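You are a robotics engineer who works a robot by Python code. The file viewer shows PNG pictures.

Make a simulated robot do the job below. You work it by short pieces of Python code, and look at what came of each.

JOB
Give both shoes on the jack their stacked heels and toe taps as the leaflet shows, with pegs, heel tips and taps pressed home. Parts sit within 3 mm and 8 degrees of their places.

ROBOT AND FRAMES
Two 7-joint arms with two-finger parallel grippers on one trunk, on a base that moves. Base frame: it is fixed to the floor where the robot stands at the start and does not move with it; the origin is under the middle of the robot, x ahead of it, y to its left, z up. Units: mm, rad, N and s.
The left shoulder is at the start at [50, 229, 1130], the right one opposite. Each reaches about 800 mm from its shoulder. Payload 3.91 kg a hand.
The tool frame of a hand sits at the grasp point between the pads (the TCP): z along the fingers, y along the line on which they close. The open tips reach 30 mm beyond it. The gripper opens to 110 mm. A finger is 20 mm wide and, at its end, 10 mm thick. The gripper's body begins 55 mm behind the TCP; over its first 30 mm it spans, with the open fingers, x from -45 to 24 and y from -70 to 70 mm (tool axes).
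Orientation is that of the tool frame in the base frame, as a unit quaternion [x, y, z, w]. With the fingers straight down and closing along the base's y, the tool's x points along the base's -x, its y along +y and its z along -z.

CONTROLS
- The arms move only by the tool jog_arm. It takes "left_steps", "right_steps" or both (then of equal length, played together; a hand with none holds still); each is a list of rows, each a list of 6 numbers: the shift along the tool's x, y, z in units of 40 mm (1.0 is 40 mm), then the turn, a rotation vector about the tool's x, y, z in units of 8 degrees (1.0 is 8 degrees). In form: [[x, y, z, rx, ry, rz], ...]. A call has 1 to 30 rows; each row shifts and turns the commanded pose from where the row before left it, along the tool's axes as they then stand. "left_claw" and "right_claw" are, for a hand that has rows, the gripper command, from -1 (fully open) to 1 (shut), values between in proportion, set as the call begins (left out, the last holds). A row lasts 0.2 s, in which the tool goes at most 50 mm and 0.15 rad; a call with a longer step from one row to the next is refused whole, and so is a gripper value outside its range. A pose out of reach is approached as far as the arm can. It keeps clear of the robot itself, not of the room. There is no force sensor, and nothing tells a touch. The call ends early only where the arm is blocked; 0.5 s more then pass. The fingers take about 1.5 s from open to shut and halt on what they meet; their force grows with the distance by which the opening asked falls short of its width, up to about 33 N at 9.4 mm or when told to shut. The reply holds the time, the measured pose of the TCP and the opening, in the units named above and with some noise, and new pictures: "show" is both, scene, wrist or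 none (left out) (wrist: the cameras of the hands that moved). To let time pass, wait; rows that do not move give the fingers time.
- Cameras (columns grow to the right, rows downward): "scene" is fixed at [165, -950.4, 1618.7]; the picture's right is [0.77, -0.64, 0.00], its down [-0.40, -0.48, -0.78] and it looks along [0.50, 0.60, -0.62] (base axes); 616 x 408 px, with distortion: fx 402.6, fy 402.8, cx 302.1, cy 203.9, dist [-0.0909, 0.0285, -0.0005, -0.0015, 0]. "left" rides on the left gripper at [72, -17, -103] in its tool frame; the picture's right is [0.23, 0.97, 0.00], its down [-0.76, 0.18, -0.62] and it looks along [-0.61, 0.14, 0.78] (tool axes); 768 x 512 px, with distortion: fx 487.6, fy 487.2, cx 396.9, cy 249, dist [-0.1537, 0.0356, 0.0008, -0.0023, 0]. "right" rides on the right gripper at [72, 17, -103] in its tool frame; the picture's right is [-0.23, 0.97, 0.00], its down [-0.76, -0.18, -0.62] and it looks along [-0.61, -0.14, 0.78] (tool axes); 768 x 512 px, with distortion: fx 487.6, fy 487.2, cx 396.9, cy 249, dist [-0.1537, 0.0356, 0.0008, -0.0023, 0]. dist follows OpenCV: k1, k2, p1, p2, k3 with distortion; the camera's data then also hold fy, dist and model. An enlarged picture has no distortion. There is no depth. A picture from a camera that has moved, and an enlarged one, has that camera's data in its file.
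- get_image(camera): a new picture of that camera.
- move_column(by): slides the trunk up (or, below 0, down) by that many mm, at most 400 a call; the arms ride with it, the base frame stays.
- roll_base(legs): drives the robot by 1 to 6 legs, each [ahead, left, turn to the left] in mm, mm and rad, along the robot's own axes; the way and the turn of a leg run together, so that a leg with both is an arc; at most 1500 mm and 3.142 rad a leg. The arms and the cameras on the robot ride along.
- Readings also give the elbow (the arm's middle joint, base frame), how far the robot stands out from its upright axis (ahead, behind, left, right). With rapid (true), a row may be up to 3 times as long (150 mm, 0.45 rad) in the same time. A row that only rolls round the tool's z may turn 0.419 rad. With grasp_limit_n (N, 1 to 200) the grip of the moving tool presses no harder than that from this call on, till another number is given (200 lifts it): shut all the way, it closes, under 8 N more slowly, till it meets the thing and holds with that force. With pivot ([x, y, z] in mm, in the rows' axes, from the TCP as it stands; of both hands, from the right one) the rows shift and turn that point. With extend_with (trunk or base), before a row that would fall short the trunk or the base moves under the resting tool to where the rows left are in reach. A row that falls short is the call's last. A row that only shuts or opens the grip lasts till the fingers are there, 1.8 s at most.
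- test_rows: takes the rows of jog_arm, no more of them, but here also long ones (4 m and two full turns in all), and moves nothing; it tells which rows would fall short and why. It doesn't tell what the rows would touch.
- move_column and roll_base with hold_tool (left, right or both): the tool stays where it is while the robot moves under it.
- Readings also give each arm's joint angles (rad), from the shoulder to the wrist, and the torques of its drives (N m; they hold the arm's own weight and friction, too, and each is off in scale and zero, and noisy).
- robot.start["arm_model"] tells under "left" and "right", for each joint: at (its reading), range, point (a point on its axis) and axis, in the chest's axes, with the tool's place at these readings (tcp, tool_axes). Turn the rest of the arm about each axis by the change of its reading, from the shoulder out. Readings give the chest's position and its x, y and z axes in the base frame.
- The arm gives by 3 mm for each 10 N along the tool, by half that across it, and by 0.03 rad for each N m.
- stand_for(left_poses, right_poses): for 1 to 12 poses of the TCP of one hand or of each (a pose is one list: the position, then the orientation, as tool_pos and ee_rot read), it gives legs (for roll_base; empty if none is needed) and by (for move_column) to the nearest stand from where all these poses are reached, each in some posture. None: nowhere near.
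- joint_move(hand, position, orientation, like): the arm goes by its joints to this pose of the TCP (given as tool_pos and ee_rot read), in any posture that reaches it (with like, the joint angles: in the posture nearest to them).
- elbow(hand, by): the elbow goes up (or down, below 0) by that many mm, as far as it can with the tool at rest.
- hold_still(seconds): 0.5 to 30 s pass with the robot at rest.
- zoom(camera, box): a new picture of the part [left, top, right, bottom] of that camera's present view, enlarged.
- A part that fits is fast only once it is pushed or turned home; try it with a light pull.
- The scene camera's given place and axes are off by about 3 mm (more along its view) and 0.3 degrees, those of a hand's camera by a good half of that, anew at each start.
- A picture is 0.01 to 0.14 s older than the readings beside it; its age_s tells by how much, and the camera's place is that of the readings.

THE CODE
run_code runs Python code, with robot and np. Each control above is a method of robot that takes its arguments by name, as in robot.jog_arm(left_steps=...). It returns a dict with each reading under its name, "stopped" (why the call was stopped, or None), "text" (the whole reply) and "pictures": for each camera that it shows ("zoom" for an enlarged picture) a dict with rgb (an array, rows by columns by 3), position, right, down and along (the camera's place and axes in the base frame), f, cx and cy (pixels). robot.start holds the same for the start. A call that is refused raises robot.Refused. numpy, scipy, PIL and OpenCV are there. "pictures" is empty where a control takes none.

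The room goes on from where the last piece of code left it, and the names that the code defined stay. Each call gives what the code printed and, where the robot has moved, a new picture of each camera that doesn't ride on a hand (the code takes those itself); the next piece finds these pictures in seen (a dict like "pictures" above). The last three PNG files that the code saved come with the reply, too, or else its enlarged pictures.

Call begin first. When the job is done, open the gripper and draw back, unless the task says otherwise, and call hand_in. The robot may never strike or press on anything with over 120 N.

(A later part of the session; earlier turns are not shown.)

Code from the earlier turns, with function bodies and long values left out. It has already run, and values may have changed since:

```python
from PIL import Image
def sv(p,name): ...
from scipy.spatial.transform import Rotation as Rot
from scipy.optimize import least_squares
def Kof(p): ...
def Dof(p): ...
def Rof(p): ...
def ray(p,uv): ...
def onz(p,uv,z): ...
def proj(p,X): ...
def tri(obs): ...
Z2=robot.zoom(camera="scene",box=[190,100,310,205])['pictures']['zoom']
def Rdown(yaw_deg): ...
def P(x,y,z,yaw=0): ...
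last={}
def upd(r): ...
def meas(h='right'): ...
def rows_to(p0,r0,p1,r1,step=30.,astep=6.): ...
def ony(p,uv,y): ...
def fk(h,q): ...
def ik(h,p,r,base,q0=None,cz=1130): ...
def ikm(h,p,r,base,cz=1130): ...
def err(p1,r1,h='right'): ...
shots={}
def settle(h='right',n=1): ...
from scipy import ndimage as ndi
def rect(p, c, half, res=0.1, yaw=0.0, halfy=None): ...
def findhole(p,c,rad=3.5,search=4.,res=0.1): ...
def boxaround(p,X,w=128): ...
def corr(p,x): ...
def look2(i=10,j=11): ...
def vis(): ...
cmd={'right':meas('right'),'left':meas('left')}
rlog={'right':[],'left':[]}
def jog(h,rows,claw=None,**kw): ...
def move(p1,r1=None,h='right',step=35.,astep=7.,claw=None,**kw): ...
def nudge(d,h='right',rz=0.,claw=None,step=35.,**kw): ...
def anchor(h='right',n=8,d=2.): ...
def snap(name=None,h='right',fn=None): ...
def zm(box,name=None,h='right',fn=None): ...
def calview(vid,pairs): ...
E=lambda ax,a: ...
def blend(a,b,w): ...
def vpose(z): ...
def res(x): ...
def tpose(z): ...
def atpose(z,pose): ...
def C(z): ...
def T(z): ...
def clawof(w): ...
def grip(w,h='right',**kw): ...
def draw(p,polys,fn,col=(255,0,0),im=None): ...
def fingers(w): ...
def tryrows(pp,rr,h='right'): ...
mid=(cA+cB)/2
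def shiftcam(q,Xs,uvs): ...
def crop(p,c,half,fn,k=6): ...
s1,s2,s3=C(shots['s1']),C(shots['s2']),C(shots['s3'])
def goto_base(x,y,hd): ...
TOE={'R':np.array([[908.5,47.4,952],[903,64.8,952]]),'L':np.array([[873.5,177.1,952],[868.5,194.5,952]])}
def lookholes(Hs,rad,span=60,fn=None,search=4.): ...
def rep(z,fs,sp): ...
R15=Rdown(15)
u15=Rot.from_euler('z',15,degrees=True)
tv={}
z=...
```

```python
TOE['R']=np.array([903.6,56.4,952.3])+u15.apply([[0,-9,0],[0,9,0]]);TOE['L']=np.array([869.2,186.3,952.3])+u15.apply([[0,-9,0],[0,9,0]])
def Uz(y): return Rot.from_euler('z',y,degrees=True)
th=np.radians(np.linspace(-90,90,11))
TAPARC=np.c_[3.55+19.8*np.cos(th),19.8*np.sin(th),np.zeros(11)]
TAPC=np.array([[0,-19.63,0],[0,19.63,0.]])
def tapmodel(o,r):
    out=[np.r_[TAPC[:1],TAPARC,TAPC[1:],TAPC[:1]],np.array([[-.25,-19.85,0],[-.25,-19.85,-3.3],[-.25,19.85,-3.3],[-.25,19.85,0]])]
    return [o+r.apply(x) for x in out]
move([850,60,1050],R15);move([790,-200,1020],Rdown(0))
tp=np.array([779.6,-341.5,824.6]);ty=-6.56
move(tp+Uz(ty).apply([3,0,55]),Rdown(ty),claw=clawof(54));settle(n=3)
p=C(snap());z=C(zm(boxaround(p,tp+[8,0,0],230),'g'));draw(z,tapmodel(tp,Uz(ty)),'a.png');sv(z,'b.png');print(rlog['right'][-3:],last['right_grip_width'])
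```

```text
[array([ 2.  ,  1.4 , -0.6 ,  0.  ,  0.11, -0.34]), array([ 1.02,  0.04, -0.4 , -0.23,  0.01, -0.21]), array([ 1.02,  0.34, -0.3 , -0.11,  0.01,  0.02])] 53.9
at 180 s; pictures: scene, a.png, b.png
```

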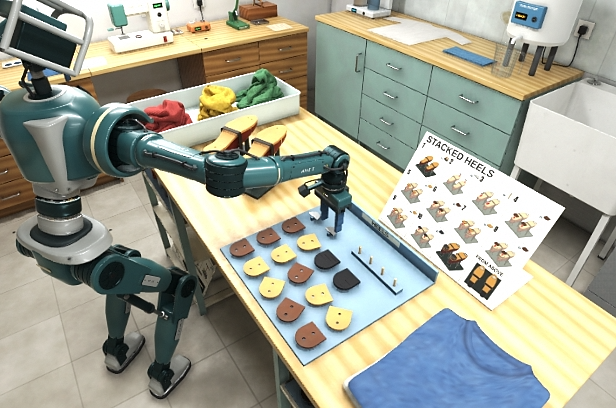

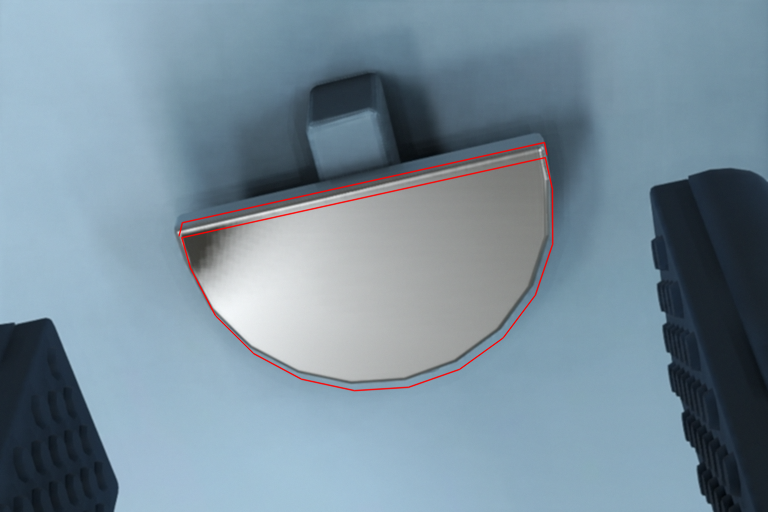

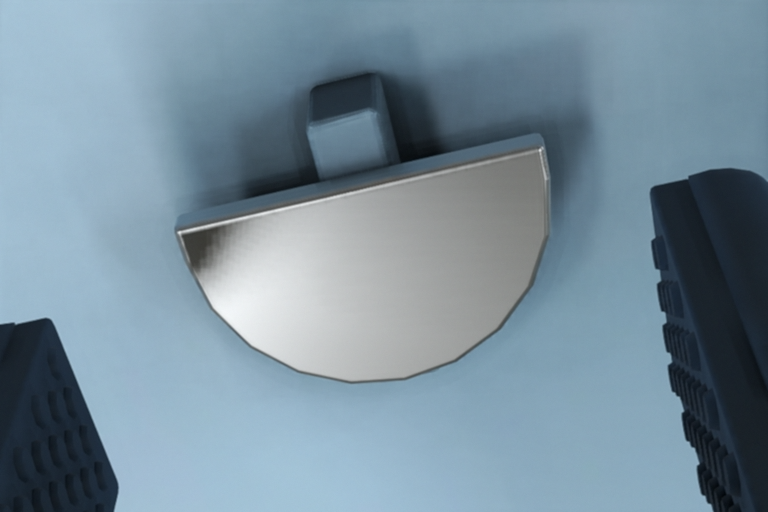

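```python
def two(z,uvA,uvB,sp,z0):
    hh=onz(z,[uvA,uvB],z0);d=hh[1]-hh[0];o=z['position'];h2=o+(hh-o)*sp/np.linalg.norm(d)
    return h2.mean(0),np.degrees(np.arctan2(d[1],d[0]))
m,ang=two(z,(179,232),(541,149),39.27,824.6);print(m,ang-90,z['pose'][0],cmd['right'][0])
def toolyaw(r): 
    x=r.apply([-1,0,0]);return np.degrees(np.arctan2(x[1],x[0]))
tgt=m+Uz(ang-90).apply([3,0,25]);d=tgt-z['pose'][0];print(d,ang-90-toolyaw(z['pose'][1]))
nudge([d[0],d[1],0],rz=ang-90-toolyaw(z['pose'][1]));nudge([0,0,d[2]],step=10);settle()
p=C(snap());z=C(zm(boxaround(p,m+[8,0,0],256),'g'));draw(z,tapmodel(m,Uz(ang-90)),'a.png');print(last['right_tool_pos'])
```

```text
[ 779.1  -341.68  823.87] -6.087763222355392 [ 783.09 -341.67  879.45] [ 782.58 -341.84  879.6 ]
[ -1.01  -0.33 -30.58] 0.6294862717192853
[781.2, -342.1, 848.7]
at 182 s; pictures: scene, a.png
```

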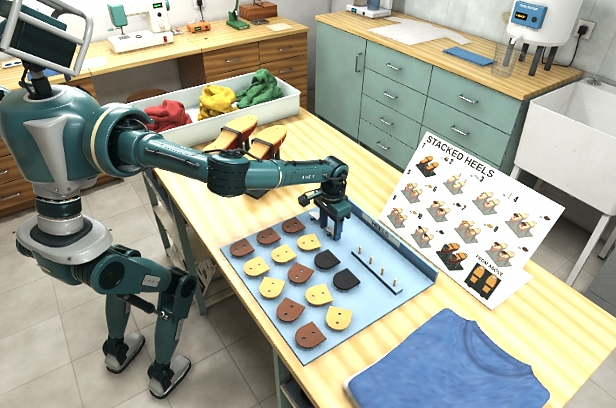

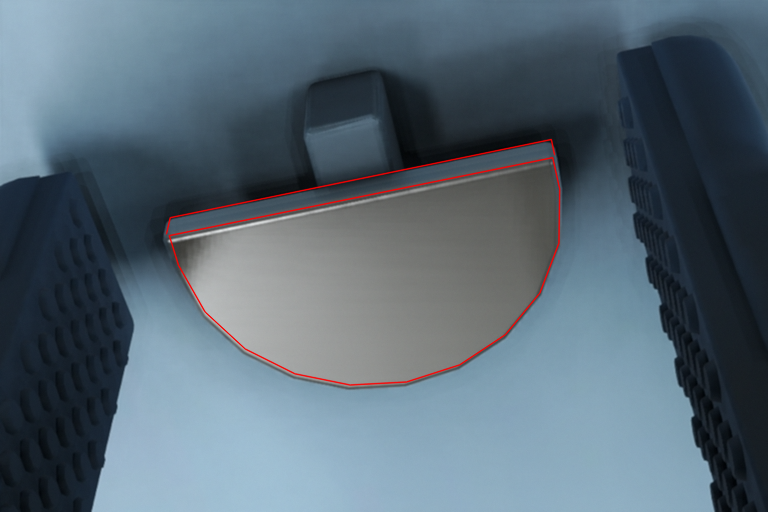

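```python
print(grip(44));print(grip(0,grasp_limit_n=25))
TB=[272,75,512,235]
z=zm(TB,'g1');sv(z,'a.png')
nudge([0,0,30],step=8);settle();print(last['right_grip_width'])
z=zm(TB,'g2');sv(z,'b.png')
```

```text
44.0
39.1
39.1
at 186 s; pictures: scene, a.png, b.png
```

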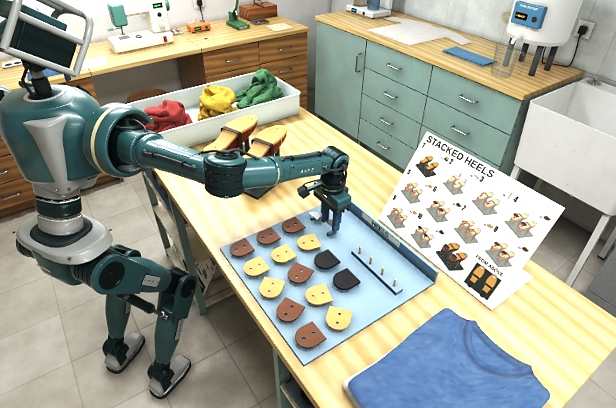

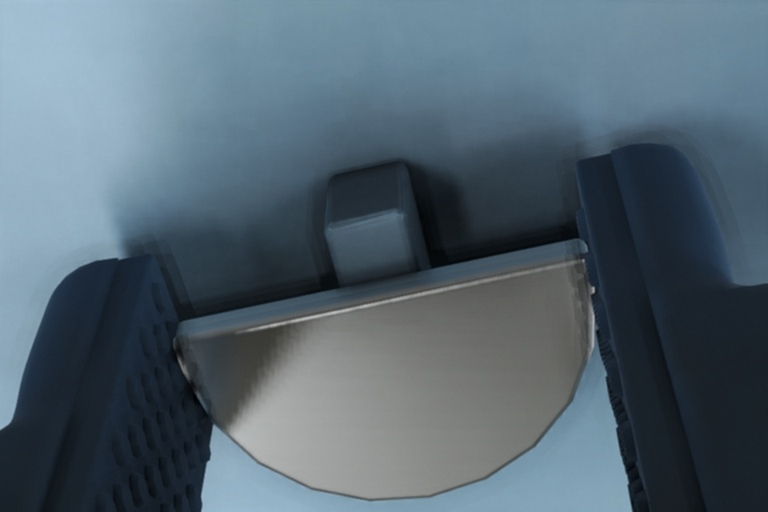

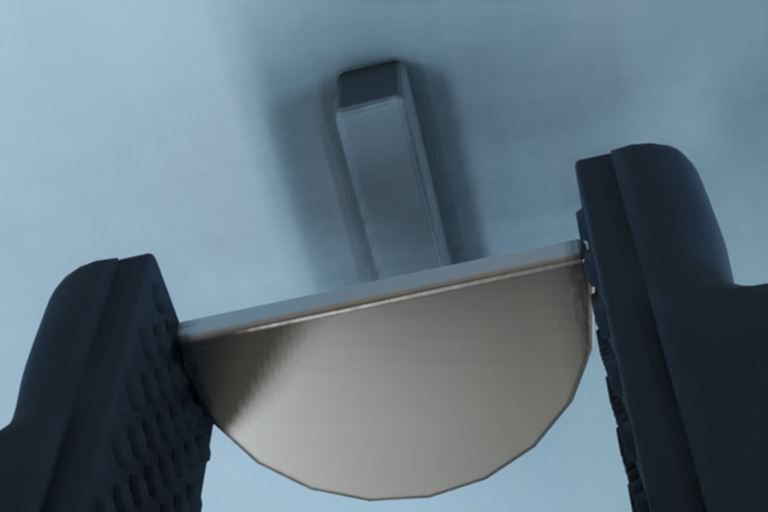

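```python
def edgefit(p,segs,o,r,free=(0,1,2,5),win=(10,5,3),prior=None,ds=0.7,verbose=True):
    """segs: list of (A,B) in the object's frame; o,r: object's pose in p's frame; free: which of dx,dy,dz,rx,ry,rz"""
    f=ndi.gaussian_filter(np.asarray(p['rgb']).astype(float),(0.8,0.8,0))
    Ps=[];Ts=[]
    for A,B in segs:
        A=np.array(A,float);B=np.array(B,float);L=np.linalg.norm(B-A);n=max(2,int(L/ds))
        for t in np.linspace(0.12,0.88,n): Ps.append(A+(B-A)*t);Ts.append((B-A)/L)
    Ps=np.array(Ps);Ts=np.array(Ts);free=list(free)
    def pose(x):
        v=np.zeros(6);v[free]=x;return o+r.apply(v[:3]),r*Rot.from_rotvec(np.radians(v[3:]))
    x=np.zeros(len(free))
    for w in win:
        oo,rr=pose(x);uv=proj(p,oo+rr.apply(Ps));tg=proj(p,oo+rr.apply(Ps+Ts*0.1))-uv;tg/=np.linalg.norm(tg,axis=1)[:,None];nm=tg[:,::-1]*[1,-1]
        sN=np.arange(-w-1,w+1.01,0.25);Q=uv[:,None]+nm[:,None]*sN[None,:,None]
        v=np.stack([ndi.map_coordinates(f[...,c],[Q[...,1],Q[...,0]],order=1,mode='nearest') for c in range(3)],-1)
        g=np.linalg.norm(v[:,8:]-v[:,:-8],axis=-1);j=g.argmax(1);ok=(g.max(1)>6)&(j>0)&(j<g.shape[1]-1)&(uv[:,0]>3)&(uv[:,0]<764)&(uv[:,1]>3)&(uv[:,1]<508)
        tgt=uv+nm*sN[4:-4][j][:,None]
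        def rs(x):
            oo,rr=pose(x);e=((proj(p,oo+rr.apply(Ps))-tgt)*nm).sum(1)[ok]
            return e if prior is None else np.r_[e,x/np.array(prior)]
        s=least_squares(rs,x,loss='cauchy',f_scale=0.7);x=s.x
    e=s.fun[:ok.sum()]
    if verbose: print('fit n',ok.sum(),'/',len(ok),'mad px',np.median(np.abs(e)).round(2),'in',(np.abs(e)<1.2).mean().round(2))
    return pose(x)
TAPSEG=[(TAPARC[i],TAPARC[i+1]) for i in range(1,9)]+[([-.25,-18,-3.3],[-.25,18,-3.3])]
RT0=Rot.from_quat([0,1,0,0])  # object (level, x ahead) in tool frame
def ypr(r): return np.degrees((RT0.inv()*r).as_rotvec())
za=C(shots['tap2a']);o,r=edgefit(za,TAPSEG,mid,Uz(-6.56));print(o-mid,r.as_euler('xyz',degrees=True))
zg=T(shots['g']);o,r=edgefit(zg,TAPSEG,np.array([3,0,25.]),RT0);print('before',o,ypr(r))
zg=T(shots['g2']);o,r=edgefit(zg,TAPSEG,np.array([3,0,25.]),RT0);print('held',o,ypr(r));draw(zg,tapmodel(o,r),'a.png')
o2,r2=edgefit(zg,TAPSEG,o,r,free=(0,1,2,4,5));print('held',o2,ypr(r2))
```

```text
fit n 114 / 115 mad px 0.27 in 0.87
[ 0.02 -0.04 -0.37] [ 0.    0.   -6.13]
fit n 109 / 115 mad px 0.31 in 0.83
before [ 2.68  0.46 23.97] [ 0.    0.   -0.09]
fit n 113 / 115 mad px 0.24 in 0.96
held [ 3.01 -0.05 23.28] [0.   0.   0.35]
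fit n 113 / 115 mad px 0.24 in 0.96
held [ 2.97 -0.05 23.37] [ 0.   -0.11  0.33]
at 186 s; pictures: a.png
```

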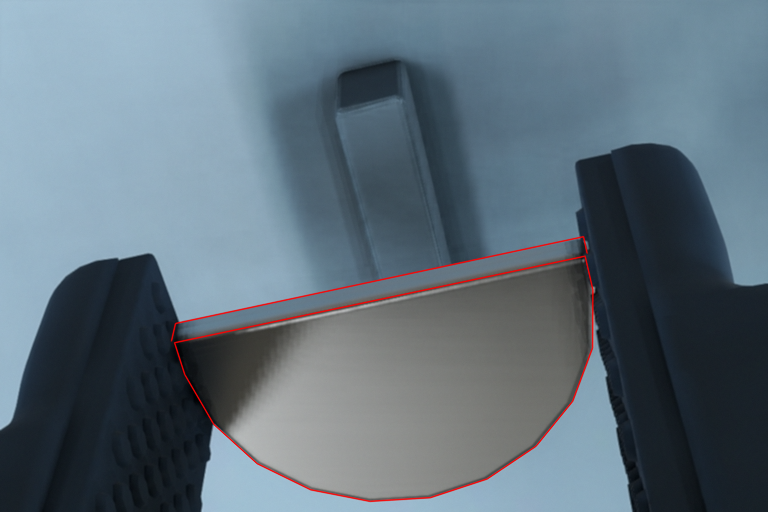

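```python
def align(Hs,sp,rad,pt,pdir,gap,tol=0.2,n=6,span=50,fn=None,search=4.,atol=0.35):
    """pt: point of the held part in tool frame that is to come over the holes' middle; pdir: its hole-to-hole direction in tool frame"""
    for i in range(n):
        settle();z,fs=lookholes(Hs,rad,span,fn,search)
        if fs is None: print('no holes');return None
        hh=np.array([f[0] for f in fs]);d=hh[1]-hh[0];o=z['position'];h2=o+(hh-o)*sp/np.linalg.norm(d)
        tp,tr=z['pose'];w=tp+tr.apply(pt);wd=tr.apply(pdir)
        e=h2.mean(0)-w;a=np.degrees(np.arctan2(d[1],d[0])-np.arctan2(wd[1],wd[0]));a=(a+180)%360-180
        tilt=np.degrees(tr.apply([0,0,1])[:2])
        print(' err',e,'ang',round(a,2),'tilt',tilt,'holes',h2.mean(0))
        if np.linalg.norm(e[:2])<tol and abs(a)<atol and abs(e[2]+gap)<1.0 or i==n-1: return e,z,h2
        if abs(a)<atol*0.7: a=0
        sw=Uz(a).apply(tr.apply(pt))-tr.apply(pt)
        k=1.0 if np.linalg.norm(e[:2])>0.8 else 0.75
        nudge([e[0]*k-sw[0],e[1]*k-sw[1],(e[2]+gap) if abs(e[2]+gap)>0.7 else 0],rz=a)
PT=np.array([-7.1,-0.05,32.9]);PD=(RT0*Uz(0.35)).apply([0,1,0])
move([800,-300,1020],Rdown(0));move(TOE['R'].mean(0)+u15.apply([-7,0,75]),R15)
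move(TOE['R'].mean(0)+u15.apply([-7,0,57]),R15,step=10)
res_=align(TOE['R'],18.,2.4,PT,PD,23.,fn='a.png',search=2.5)
z=zm(TB,'g3');zg=T(z);o,r=edgefit(zg,TAPSEG,np.array([3,0,23.5]),RT0);print('held',o,ypr(r));sv(z,'b.png')
```

```text
err [  0.3   -0.22 -25.39] ang 0.06 tilt [0.19 0.09] holes [904.06  56.09 951.74]
 err [ -0.22   0.07 -23.1 ] ang 0.09 tilt [0.19 0.  ] holes [903.94  56.05 951.83]
 err [ -0.21   0.15 -23.05] ang 0.11 tilt [ 0.17 -0.01] holes [903.82  56.1  951.88]
 err [ -0.24   0.09 -23.04] ang 0.1 tilt [0.18 0.  ] holes [903.76  56.1  951.93]
 err [ -0.22   0.05 -22.02] ang -0.02 tilt [0.14 0.1 ] holes [903.07  55.68 951.9 ]
 err [ -0.21   0.2  -22.92] ang 0.05 tilt [0.17 0.14] holes [903.67  56.62 951.75]
fit n 110 / 115 mad px 0.24 in 0.99
held [ 2.83 -0.03 23.52] [0.   0.   0.12]
at 194 s; pictures: scene, a.png, b.png
```

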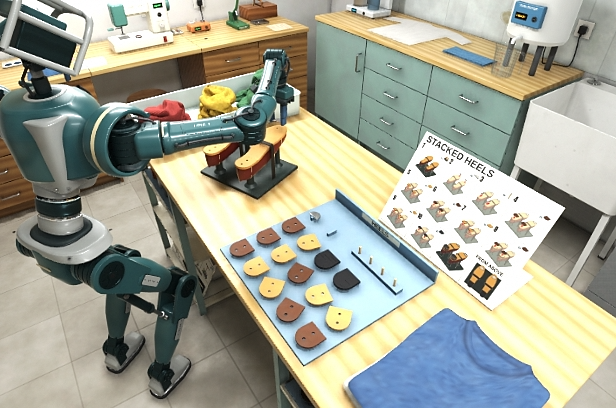

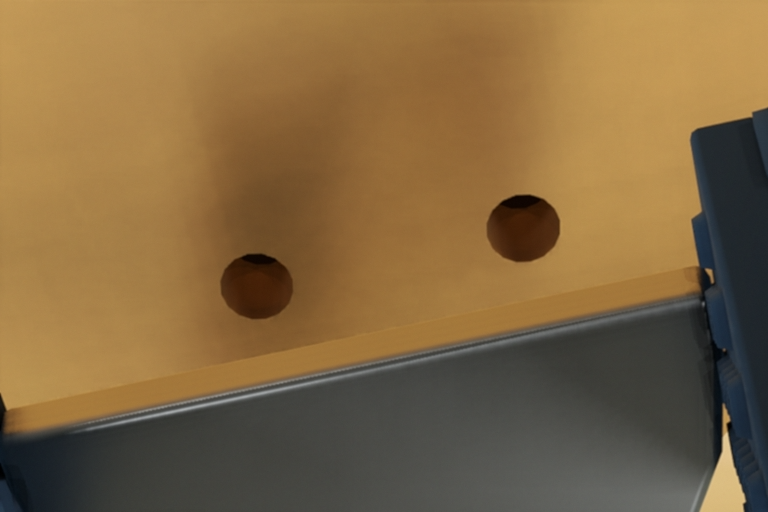

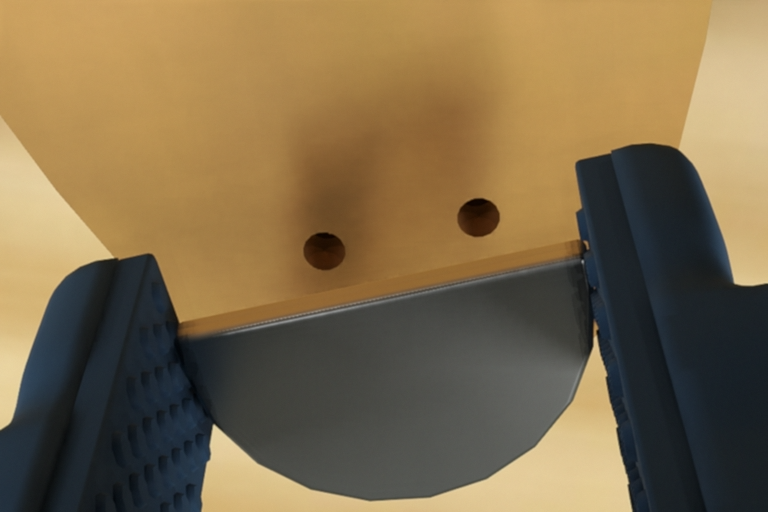

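```python
def perr(Hs,sp,rad,pt,pdir,span=50,fn=None,search=4.):
    z,fs=lookholes(Hs,rad,span,fn,search)
    if fs is None: print('no holes');return None
    hh=np.array([f[0] for f in fs]);d=hh[1]-hh[0];o=z['position'];h2=o+(hh-o)*sp/np.linalg.norm(d)
    tp,tr=z['pose'];w=tp+tr.apply(pt);wd=tr.apply(pdir)
    e=h2.mean(0)-w;a=np.degrees(np.arctan2(d[1],d[0])-np.arctan2(wd[1],wd[0]));a=(a+180)%360-180
    return e,a,h2
nudge([0,0,24]);settle()
for i in range(6):
    nudge([0,0,-4]);e,a,_=perr(TOE['R'],18,2.4,PT,PD,search=2.5);print(e,round(a,2))
```

```text
[  0.12  -0.29 -42.69] 0.06
[  0.02  -0.2  -39.07] 0.03
[  0.79  -0.9  -34.28] 0.04
[  0.37   0.31 -30.2 ] 0.02
[  0.43   0.11 -26.85] 0.02
[  0.39   0.09 -22.43] 0.05
at 199 s; pictures: scene, 620_zoom.png, 623_zoom.png, 626_zoom.png
```

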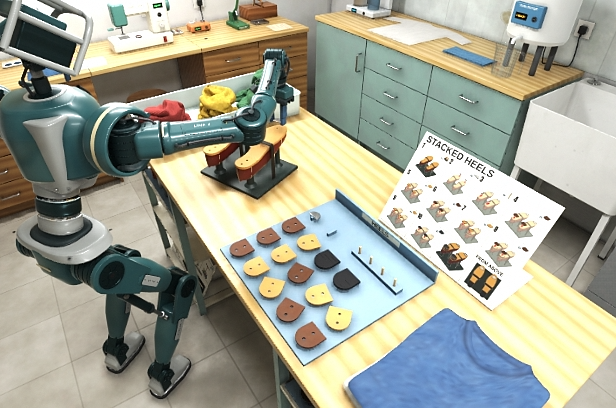

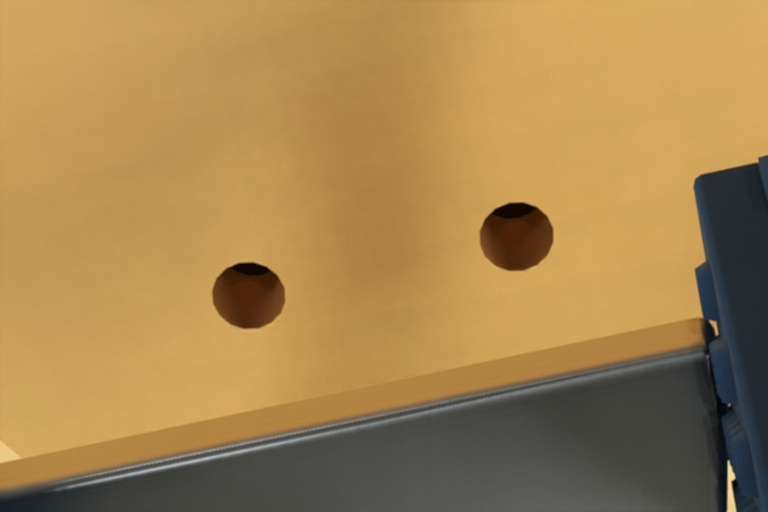

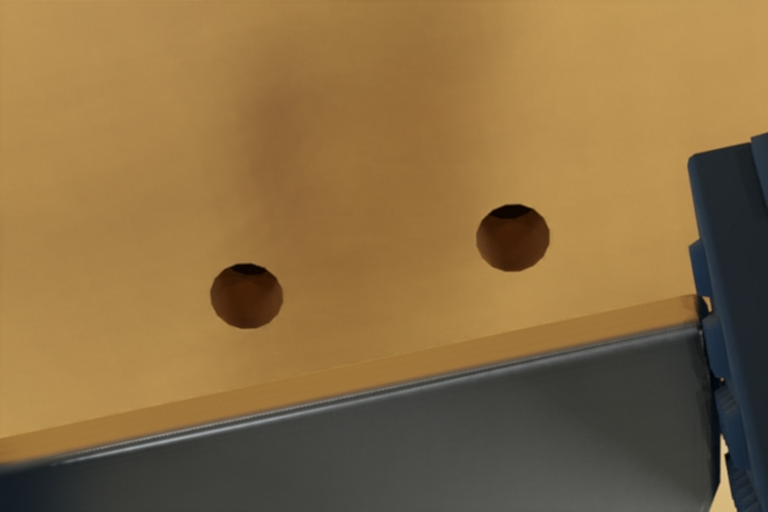

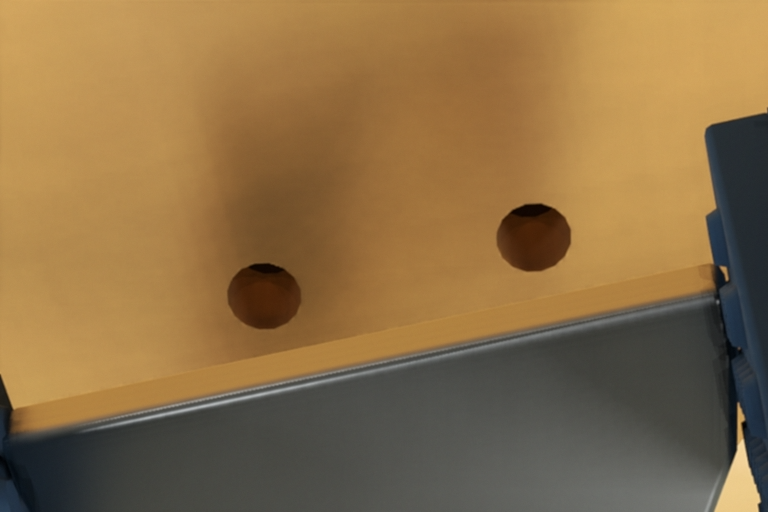

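```python
def col(b):
    o=upd(robot.move_column(by=float(b)))
    if o['stopped']: print('STOPPED',o['stopped'])
    for h in cmd: cmd[h]=(cmd[h][0]+[0,0,b],cmd[h][1])
    m=meas();rlog['right'].append(np.r_[m[0]-cmd['right'][0],np.degrees((m[1]*cmd['right'][1].inv()).as_rotvec())])
    return o
nudge([0.35,0.1,6]);nudge([0,0,-5]);settle()
e,a,_=perr(TOE['R'],18,2.4,PT,PD,search=2.5);print(e,a)
if np.linalg.norm(e[:2])<0.3:
    g=-e[2];col(-(g-3));print(rlog['right'][-1]);sv(zm([200,20,600,287]),'a.png')
    for i in range(3):
        col(-1.8);z=zm(TB,'g3');o,r=edgefit(T(z),TAPSEG,np.array([3,0,23.5]),RT0,free=(0,1,2,4,5));print(rlog['right'][-1],o,ypr(r))
    sv(zm([200,20,600,287]),'b.png')
```

```text
[ -0.26  -0.39 -23.79] 0.062311260256933565
at 200 s; pictures: scene, 632_zoom.png
```

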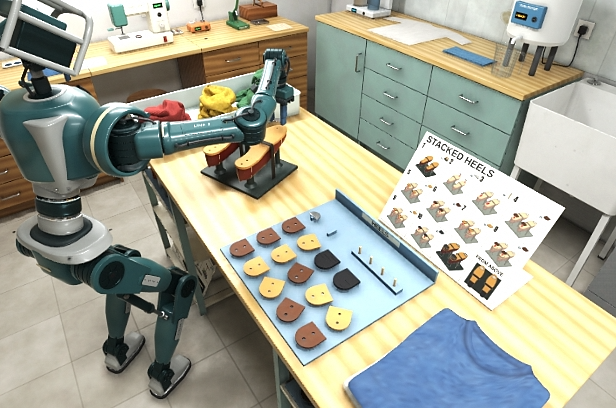

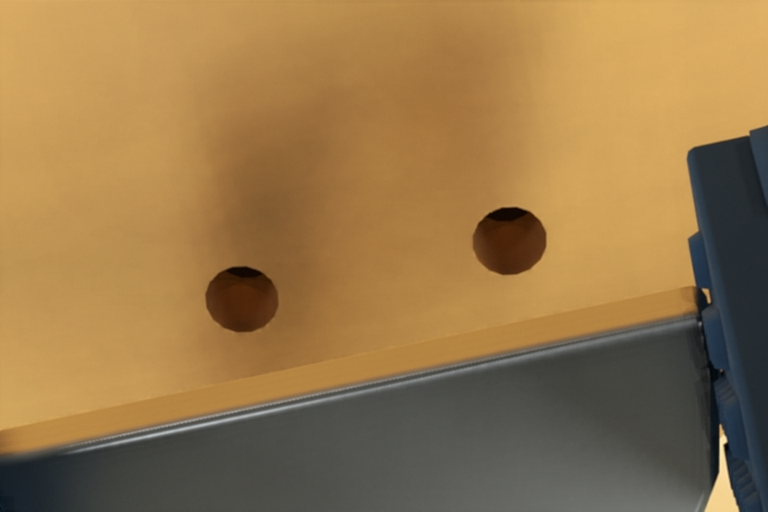

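```python
def fine(fe,tol=0.25,n=10,atol=0.4,gap=None):
    for i in range(n):
        r=fe()
        if r is None: return None
        e,a=r[:2];print('  e',e,round(a,2))
        gz=0 if gap is None else e[2]+gap
        if (np.linalg.norm(e[:2])<tol and abs(a)<atol and abs(gz)<1.5) or i==n-1: return r
        k=1. if np.linalg.norm(e[:2])>0.9 else 0.6
        nudge([e[0]*k,e[1]*k,4],rz=a if abs(a)>atol*0.7 else 0);nudge([0,0,-4+(gz if abs(gz)>0.7 else 0)]);settle()
fe=lambda: perr(TOE['R'],18,2.4,PT,PD,search=2.5)
r=fine(fe)
col(20);print(fe()[0]);col(-10);print(fe()[0]);col(-10);print(fe()[0])
```

```text
e [ -0.27  -0.39 -23.78] 0.06
  e [ -0.01   0.14 -23.76] 0.09
[ -0.16  -0.15 -42.96]
[ -0.2   -0.28 -34.05]
[  0.13  -0.11 -24.3 ]
at 204 s; pictures: scene, 643_zoom.png, 646_zoom.png, 649_zoom.png
```

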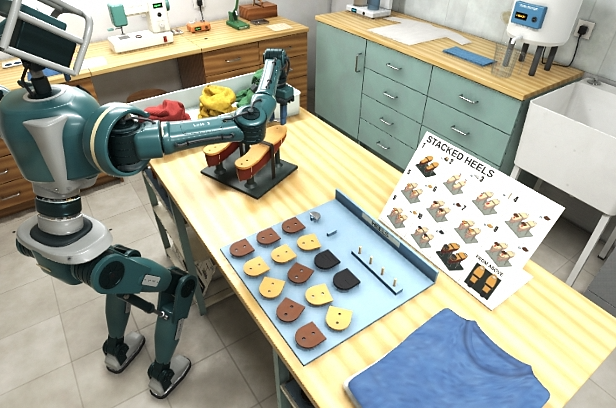

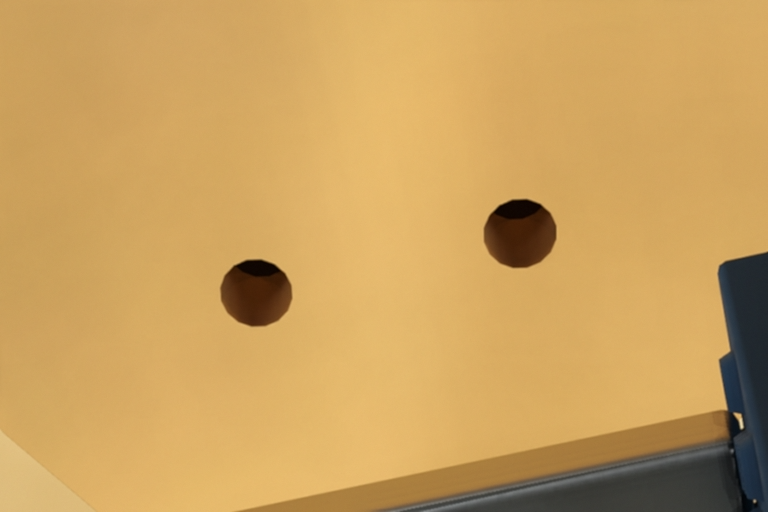

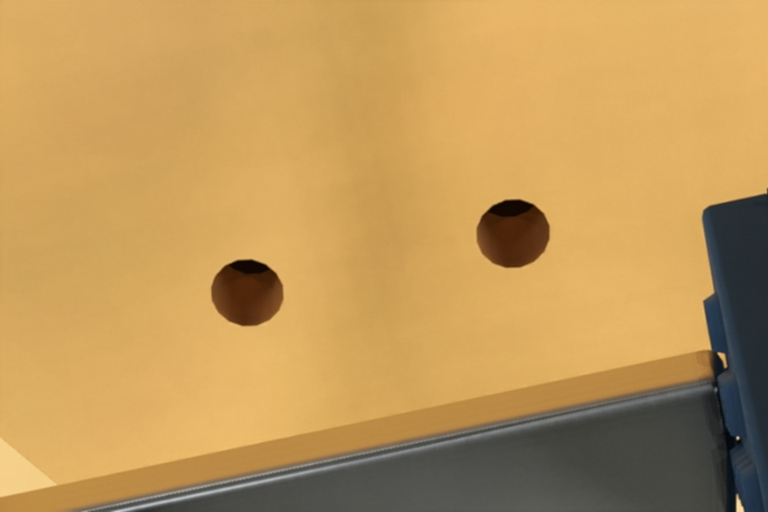

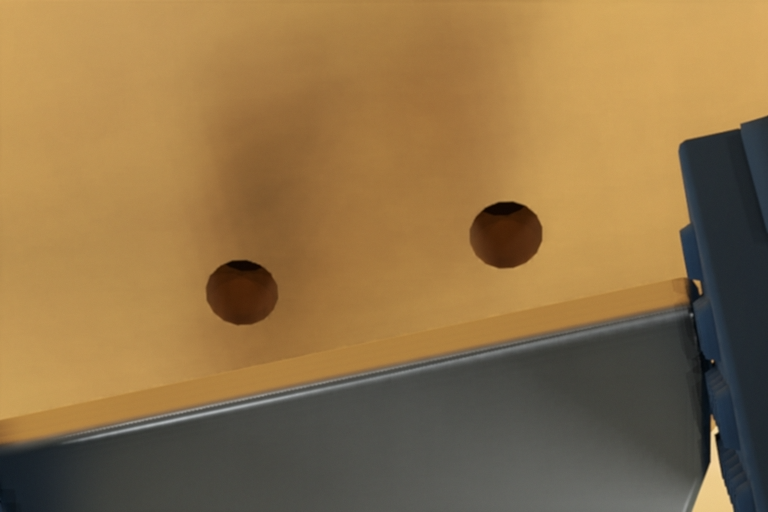

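```python
col(-21.3);print(rlog['right'][-1]);sv(zm([200,20,600,287],'d0'),'a.png')
for i in range(3):
    col(-1.8);z=zm(TB,'g3');o,r=edgefit(T(z),TAPSEG,np.array([3,0,23.5]),RT0,free=(0,1,2,4,5));print(rlog['right'][-1],o,ypr(r),last['right_joint torques'])
sv(zm([200,20,600,287],'d1'),'b.png')
p=snap(h='scene');uv=proj(p,TOE['R'].mean(0));print(uv,cmd['right'][0])
sv(zm([uv[0]-30,uv[1]-22,uv[0]+30,uv[1]+18],h='scene'),'c.png')
```

```text
[ 0.81 -0.95  0.71  0.13 -0.1  -0.3 ]
fit n 115 / 115 mad px 0.24 in 0.96
[-0.19 -0.55 -0.39  0.01 -0.11 -0.3 ] [ 2.92 -0.03 23.49] [ 0.   -0.22  0.12] [14.32, 0.76, 5.32, 0.7, 0.05, 0.15, -0.02]
fit n 115 / 115 mad px 0.23 in 0.94
[ 1.11 -0.55  0.01  0.01 -0.11 -0.3 ] [ 2.81 -0.06 23.7 ] [ 0.   -0.42  0.13] [13.93, 1.64, 5.03, 1.28, 0.0, 0.22, 0.0]
fit n 115 / 115 mad px 0.24 in 0.94
[ 0.41 -1.15 -0.19  0.01 -0.11 -0.3 ] [ 2.77 -0.06 23.75] [ 0.   -0.42  0.12] [13.7, 1.55, 5.11, 1.41, 0.02, 0.25, -0.02]
[278.31 129.32] [896.59  54.55 982.19]
at 207 s; pictures: scene, a.png, b.png, c.png
```

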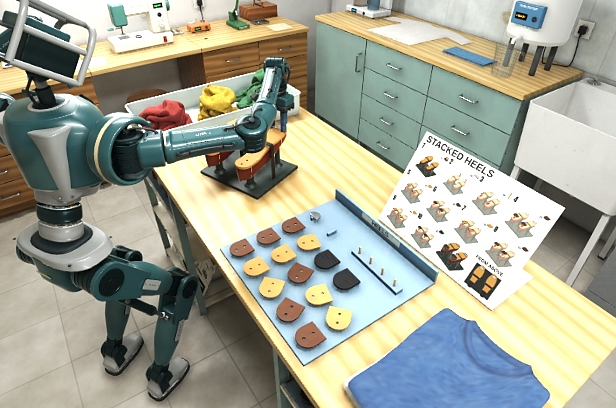

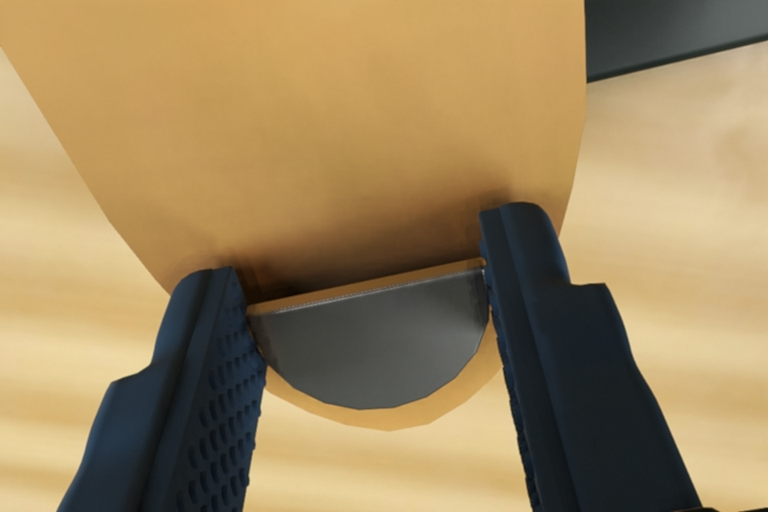

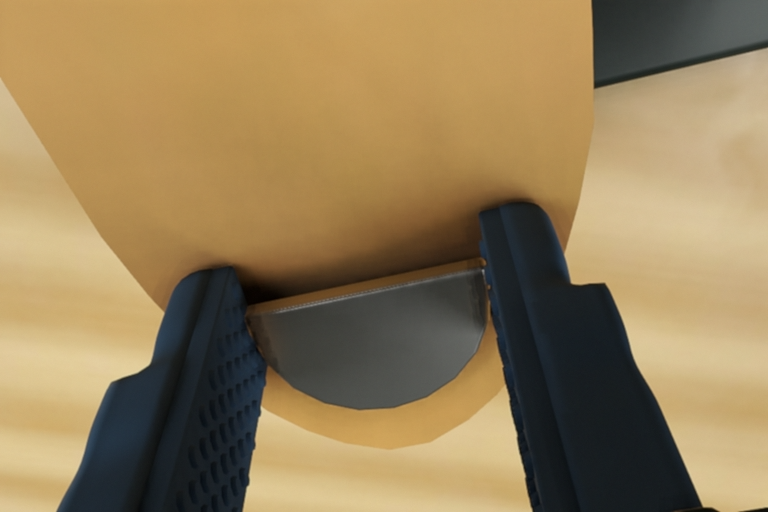

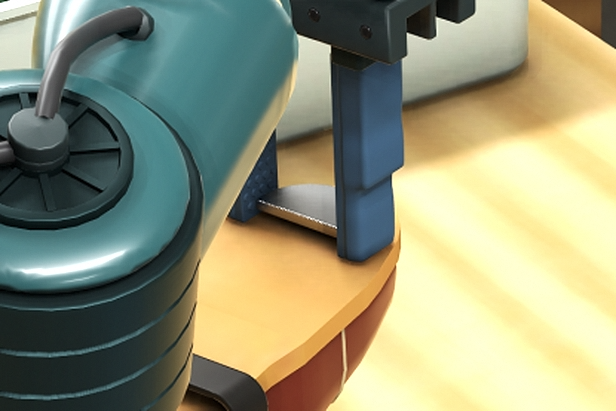

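```python
print(grip(50));sv(zm([200,20,600,287],'d2'),'a.png')
col(26.7);settle()
def tapon(k,fn=None):
    c=TOE[k].mean(0);o0=c+Uz(15.15).apply([-9.65,0,4.5])
    p=C(snap());z=C(zm(boxaround(p,c+[0,0,3],256)))
    o,r=edgefit(z,TAPSEG,o0,Uz(15.15),win=(16,8,4,3));print('tap rel holes',Uz(15.15).inv().apply(o-c),r.as_euler('xyz',degrees=True))
    if fn: draw(z,tapmodel(o,r),fn)
    return z
z=tapon('R','b.png')
p=snap(h='scene');uv=proj(p,TOE['R'].mean(0));sv(zm([uv[0]-21,uv[1]-16,uv[0]+21,uv[1]+12],h='scene'),'c.png')
```

```text
50.1
fit n 102 / 115 mad px 0.6 in 0.79
tap rel holes [-2.79 -1.5  -7.54] [ 0.    0.   16.48]
at 209 s; pictures: scene, a.png, b.png, c.png
```

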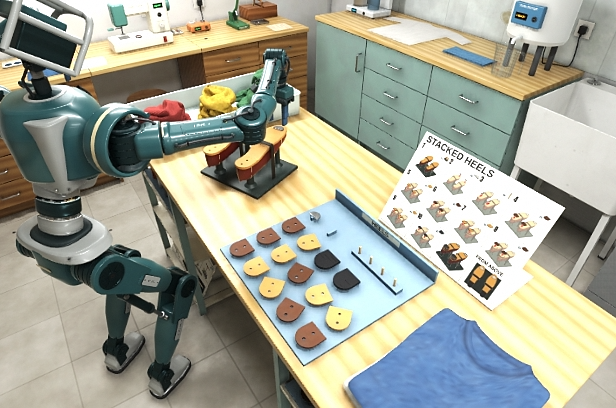

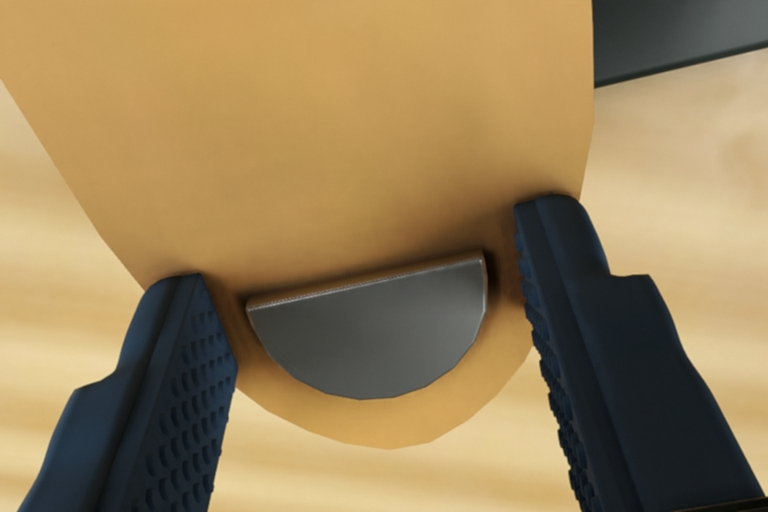

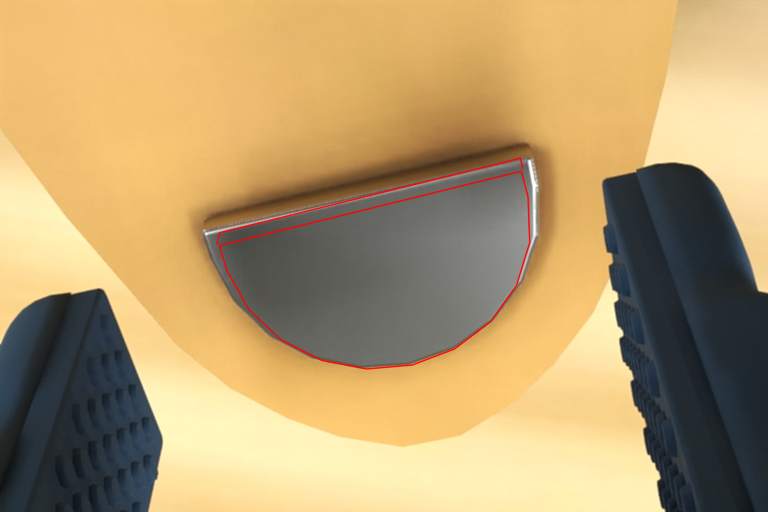

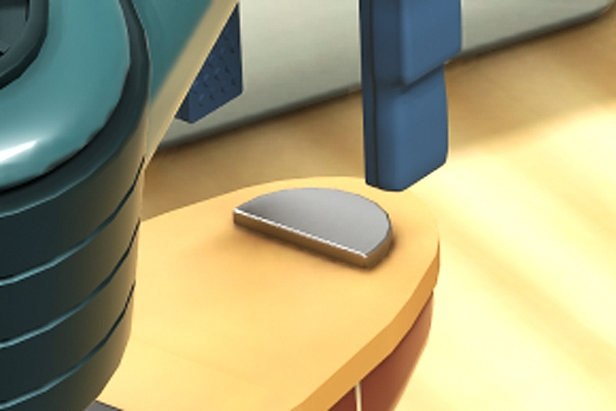

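```python
PB=[272,75,512,235]
def press(xy,ztop,depth=12,yaw=15.15,steps=(2,0,-3,-6,-9),fn=None,hold=True):
    move([xy[0],xy[1],ztop+30+12],Rdown(yaw));settle();ims=[]
    b=rlog['right'][-1][:3].copy()
    for s in list(steps)+[-depth]:
        o=move([xy[0],xy[1],ztop+30+s],Rdown(yaw),step=4)
        print('  ',s,'z',o['right_tool_pos'][2]-30,'dev',rlog['right'][-1] if rlog['right'] else None,o['right_joint torques'][:4])
        if fn and s in (2,-depth): ims.append(zm(PB)['rgb'])
        if o['stopped'] or rlog['right'][-1][2]>17: break
    if hold: settle(n=3)
    move([xy[0],xy[1],ztop+30+25],Rdown(yaw),step=10)
    if fn: Image.fromarray(np.hstack(ims).astype(np.uint8)).save(fn)
print(grip(0))
press(TOE['R'].mean(0)[:2]+Uz(15).apply([0.5,0,0])[:2],955.6,fn='a.png')
grip(60);settle()
p=snap(h='scene');uv=proj(p,TOE['R'].mean(0));sv(zm([uv[0]-21,uv[1]-16,uv[0]+21,uv[1]+12],h='scene'),'c.png')
z=zm([240,30,530,223]);sv(z,'b.png')
```

```text
0.0
   2 z 956.7 dev [ 1.02  0.77 -0.9   0.02 -0.11 -0.45] [13.92, 1.86, 5.09, 1.1]
   0 z 955.8 dev [ 0.12  0.97  0.2   0.02 -0.11 -0.45] [13.37, 1.68, 4.91, 1.25]
   -3 z 955.9 dev [ 0.42  1.07  3.3   0.14 -0.21 -0.45] [10.78, 1.16, 3.32, -0.01]
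   -6 z 955.9 dev [ 0.22  0.97  6.3   0.17 -0.44 -0.45] [6.9, 1.7, 2.02, 0.84]
   -9 z 955.9 dev [ 0.22  0.97  9.3   0.3  -0.54 -0.45] [4.8, 1.39, 0.86, -0.16]
   -12 z 955.9 dev [ 0.22  0.87 12.3   0.3  -0.54 -0.45] [2.22, 1.11, -0.24, -0.13]
at 220 s; pictures: scene, a.png, c.png, b.png
```

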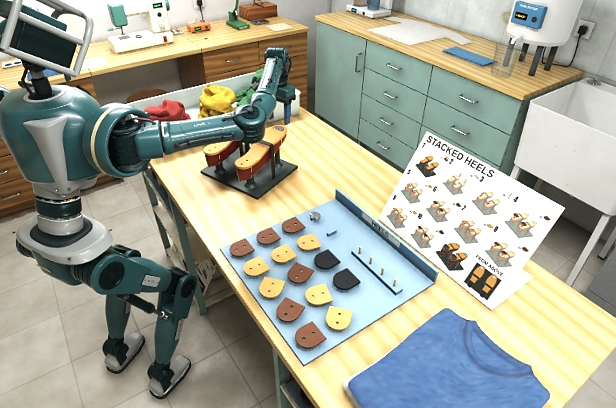

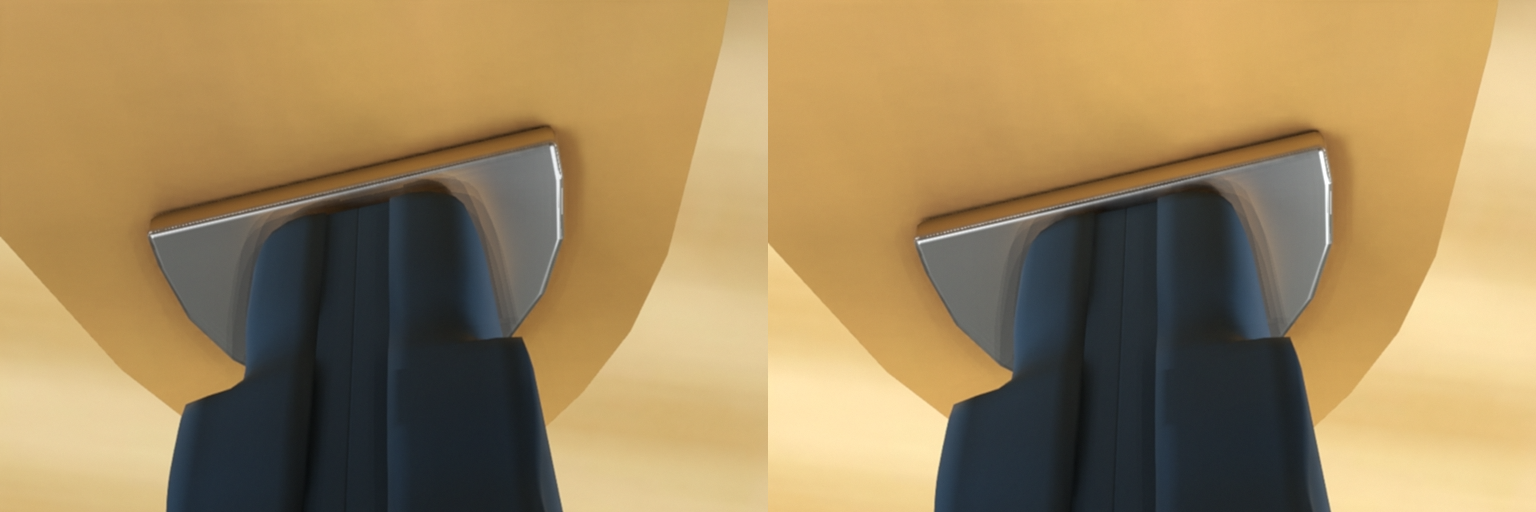

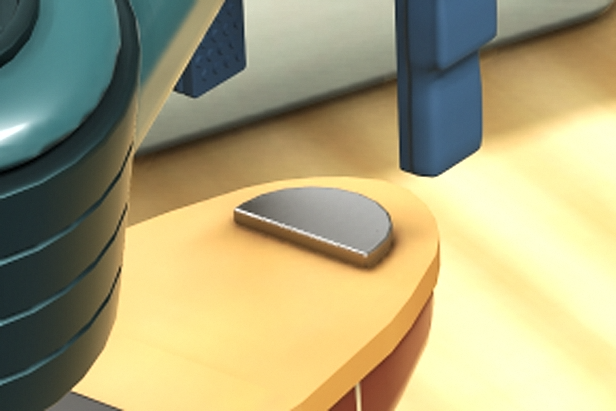

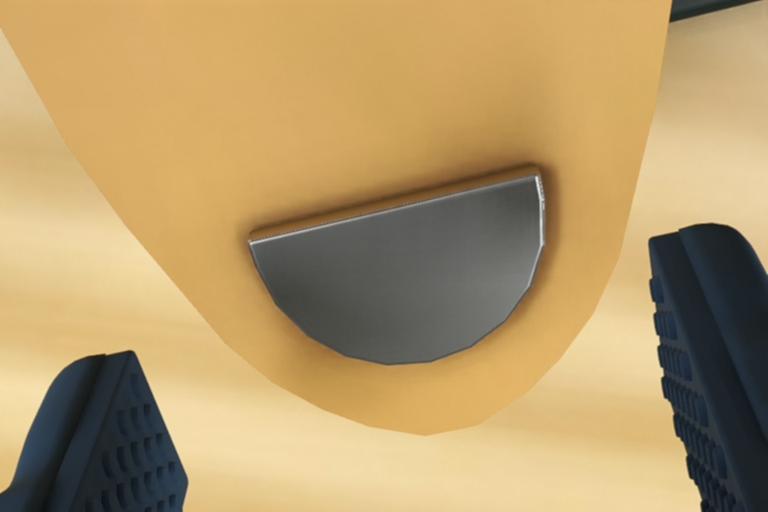

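```python
c=TOE['R'].mean(0);g=c+Uz(15.15).apply([-7,0,0]);grip(48)
move([g[0],g[1],952+30.8],Rdown(15.15),step=8);settle()
print(grip(0,grasp_limit_n=6));settle(n=3)
i0=zm(PB)['rgb'];print(rlog['right'][-1],last['right_grip_width'])
nudge([0,0,2.5]);settle();i1=zm(PB)['rgb'];print(rlog['right'][-1],last['right_grip_width'])
Image.fromarray(np.hstack([i0,i1]).astype(np.uint8)).save('a.png')
```

```text
39.3
[ 1.46 -0.57 -0.7   0.13 -0.1  -0.45] 39.3
[ 1.56 -0.57 -3.2   0.11  0.02 -0.45] 39.3
at 226 s; pictures: scene, a.png
```

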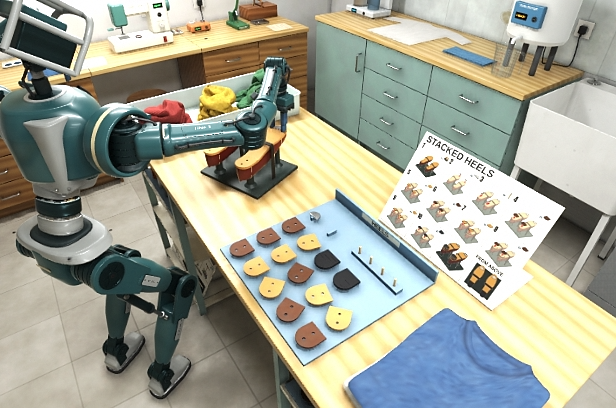

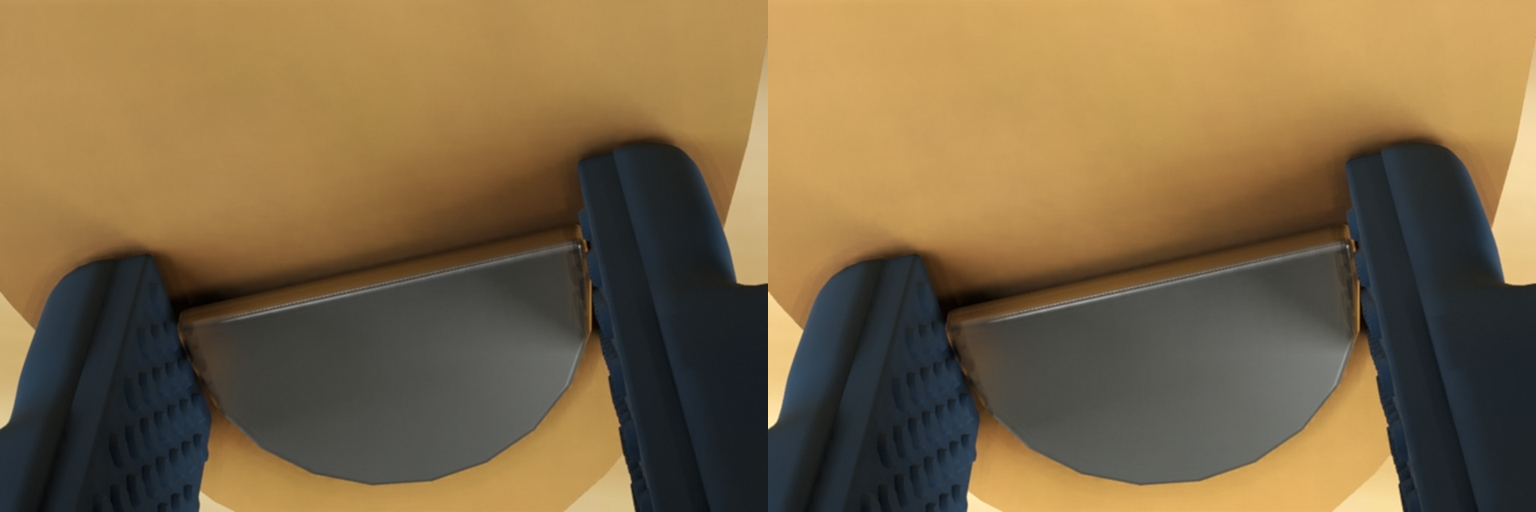

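```python
nudge([0,0,-2.5]);print(grip(50,grasp_limit_n=200));nudge([0,0,20],step=10);grip(0)
press(TOE['R'].mean(0)[:2],955.8,depth=14,steps=(2,-4,-9))
move([870,30,1040],R15,claw=clawof(54));move([790,-200,1020],Rdown(0))
tp=np.array([788.3,-260.5,824.2]);ty=-6.2
move(tp+Uz(ty).apply([3,0,55]),Rdown(ty));settle(n=2)
p=C(snap());z=C(zm(boxaround(p,tp+[8,0,0],230),'g'));o,r=edgefit(z,TAPSEG,tp,Uz(ty),win=(20,12,6,3));print(o,r.as_euler('xyz',degrees=True));draw(z,tapmodel(o,r),'a.png')
```

```text
50.6
   2 z 957.2 dev [ 0.2  -0.9  -0.6   0.13 -0.1  -0.45] [13.83, 1.99, 4.97, 0.76]
   -4 z 956.5 dev [-0.1  -0.7   4.7   0.03 -0.23 -0.45] [9.49, 1.08, 3.34, 1.43]
   -9 z 956.5 dev [-0.2  -0.7   9.7   0.06 -0.45 -0.56] [4.99, 0.07, 1.14, 1.0]
   -14 z 956.5 dev [-0.3  -0.8  14.7   0.2  -0.67 -0.45] [0.73, -0.66, -0.68, 0.68]
fit n 103 / 115 mad px 0.34 in 0.85
[ 794.33 -258.64  813.69] [ 0.    0.   -5.87]
at 242 s; pictures: scene, a.png
```

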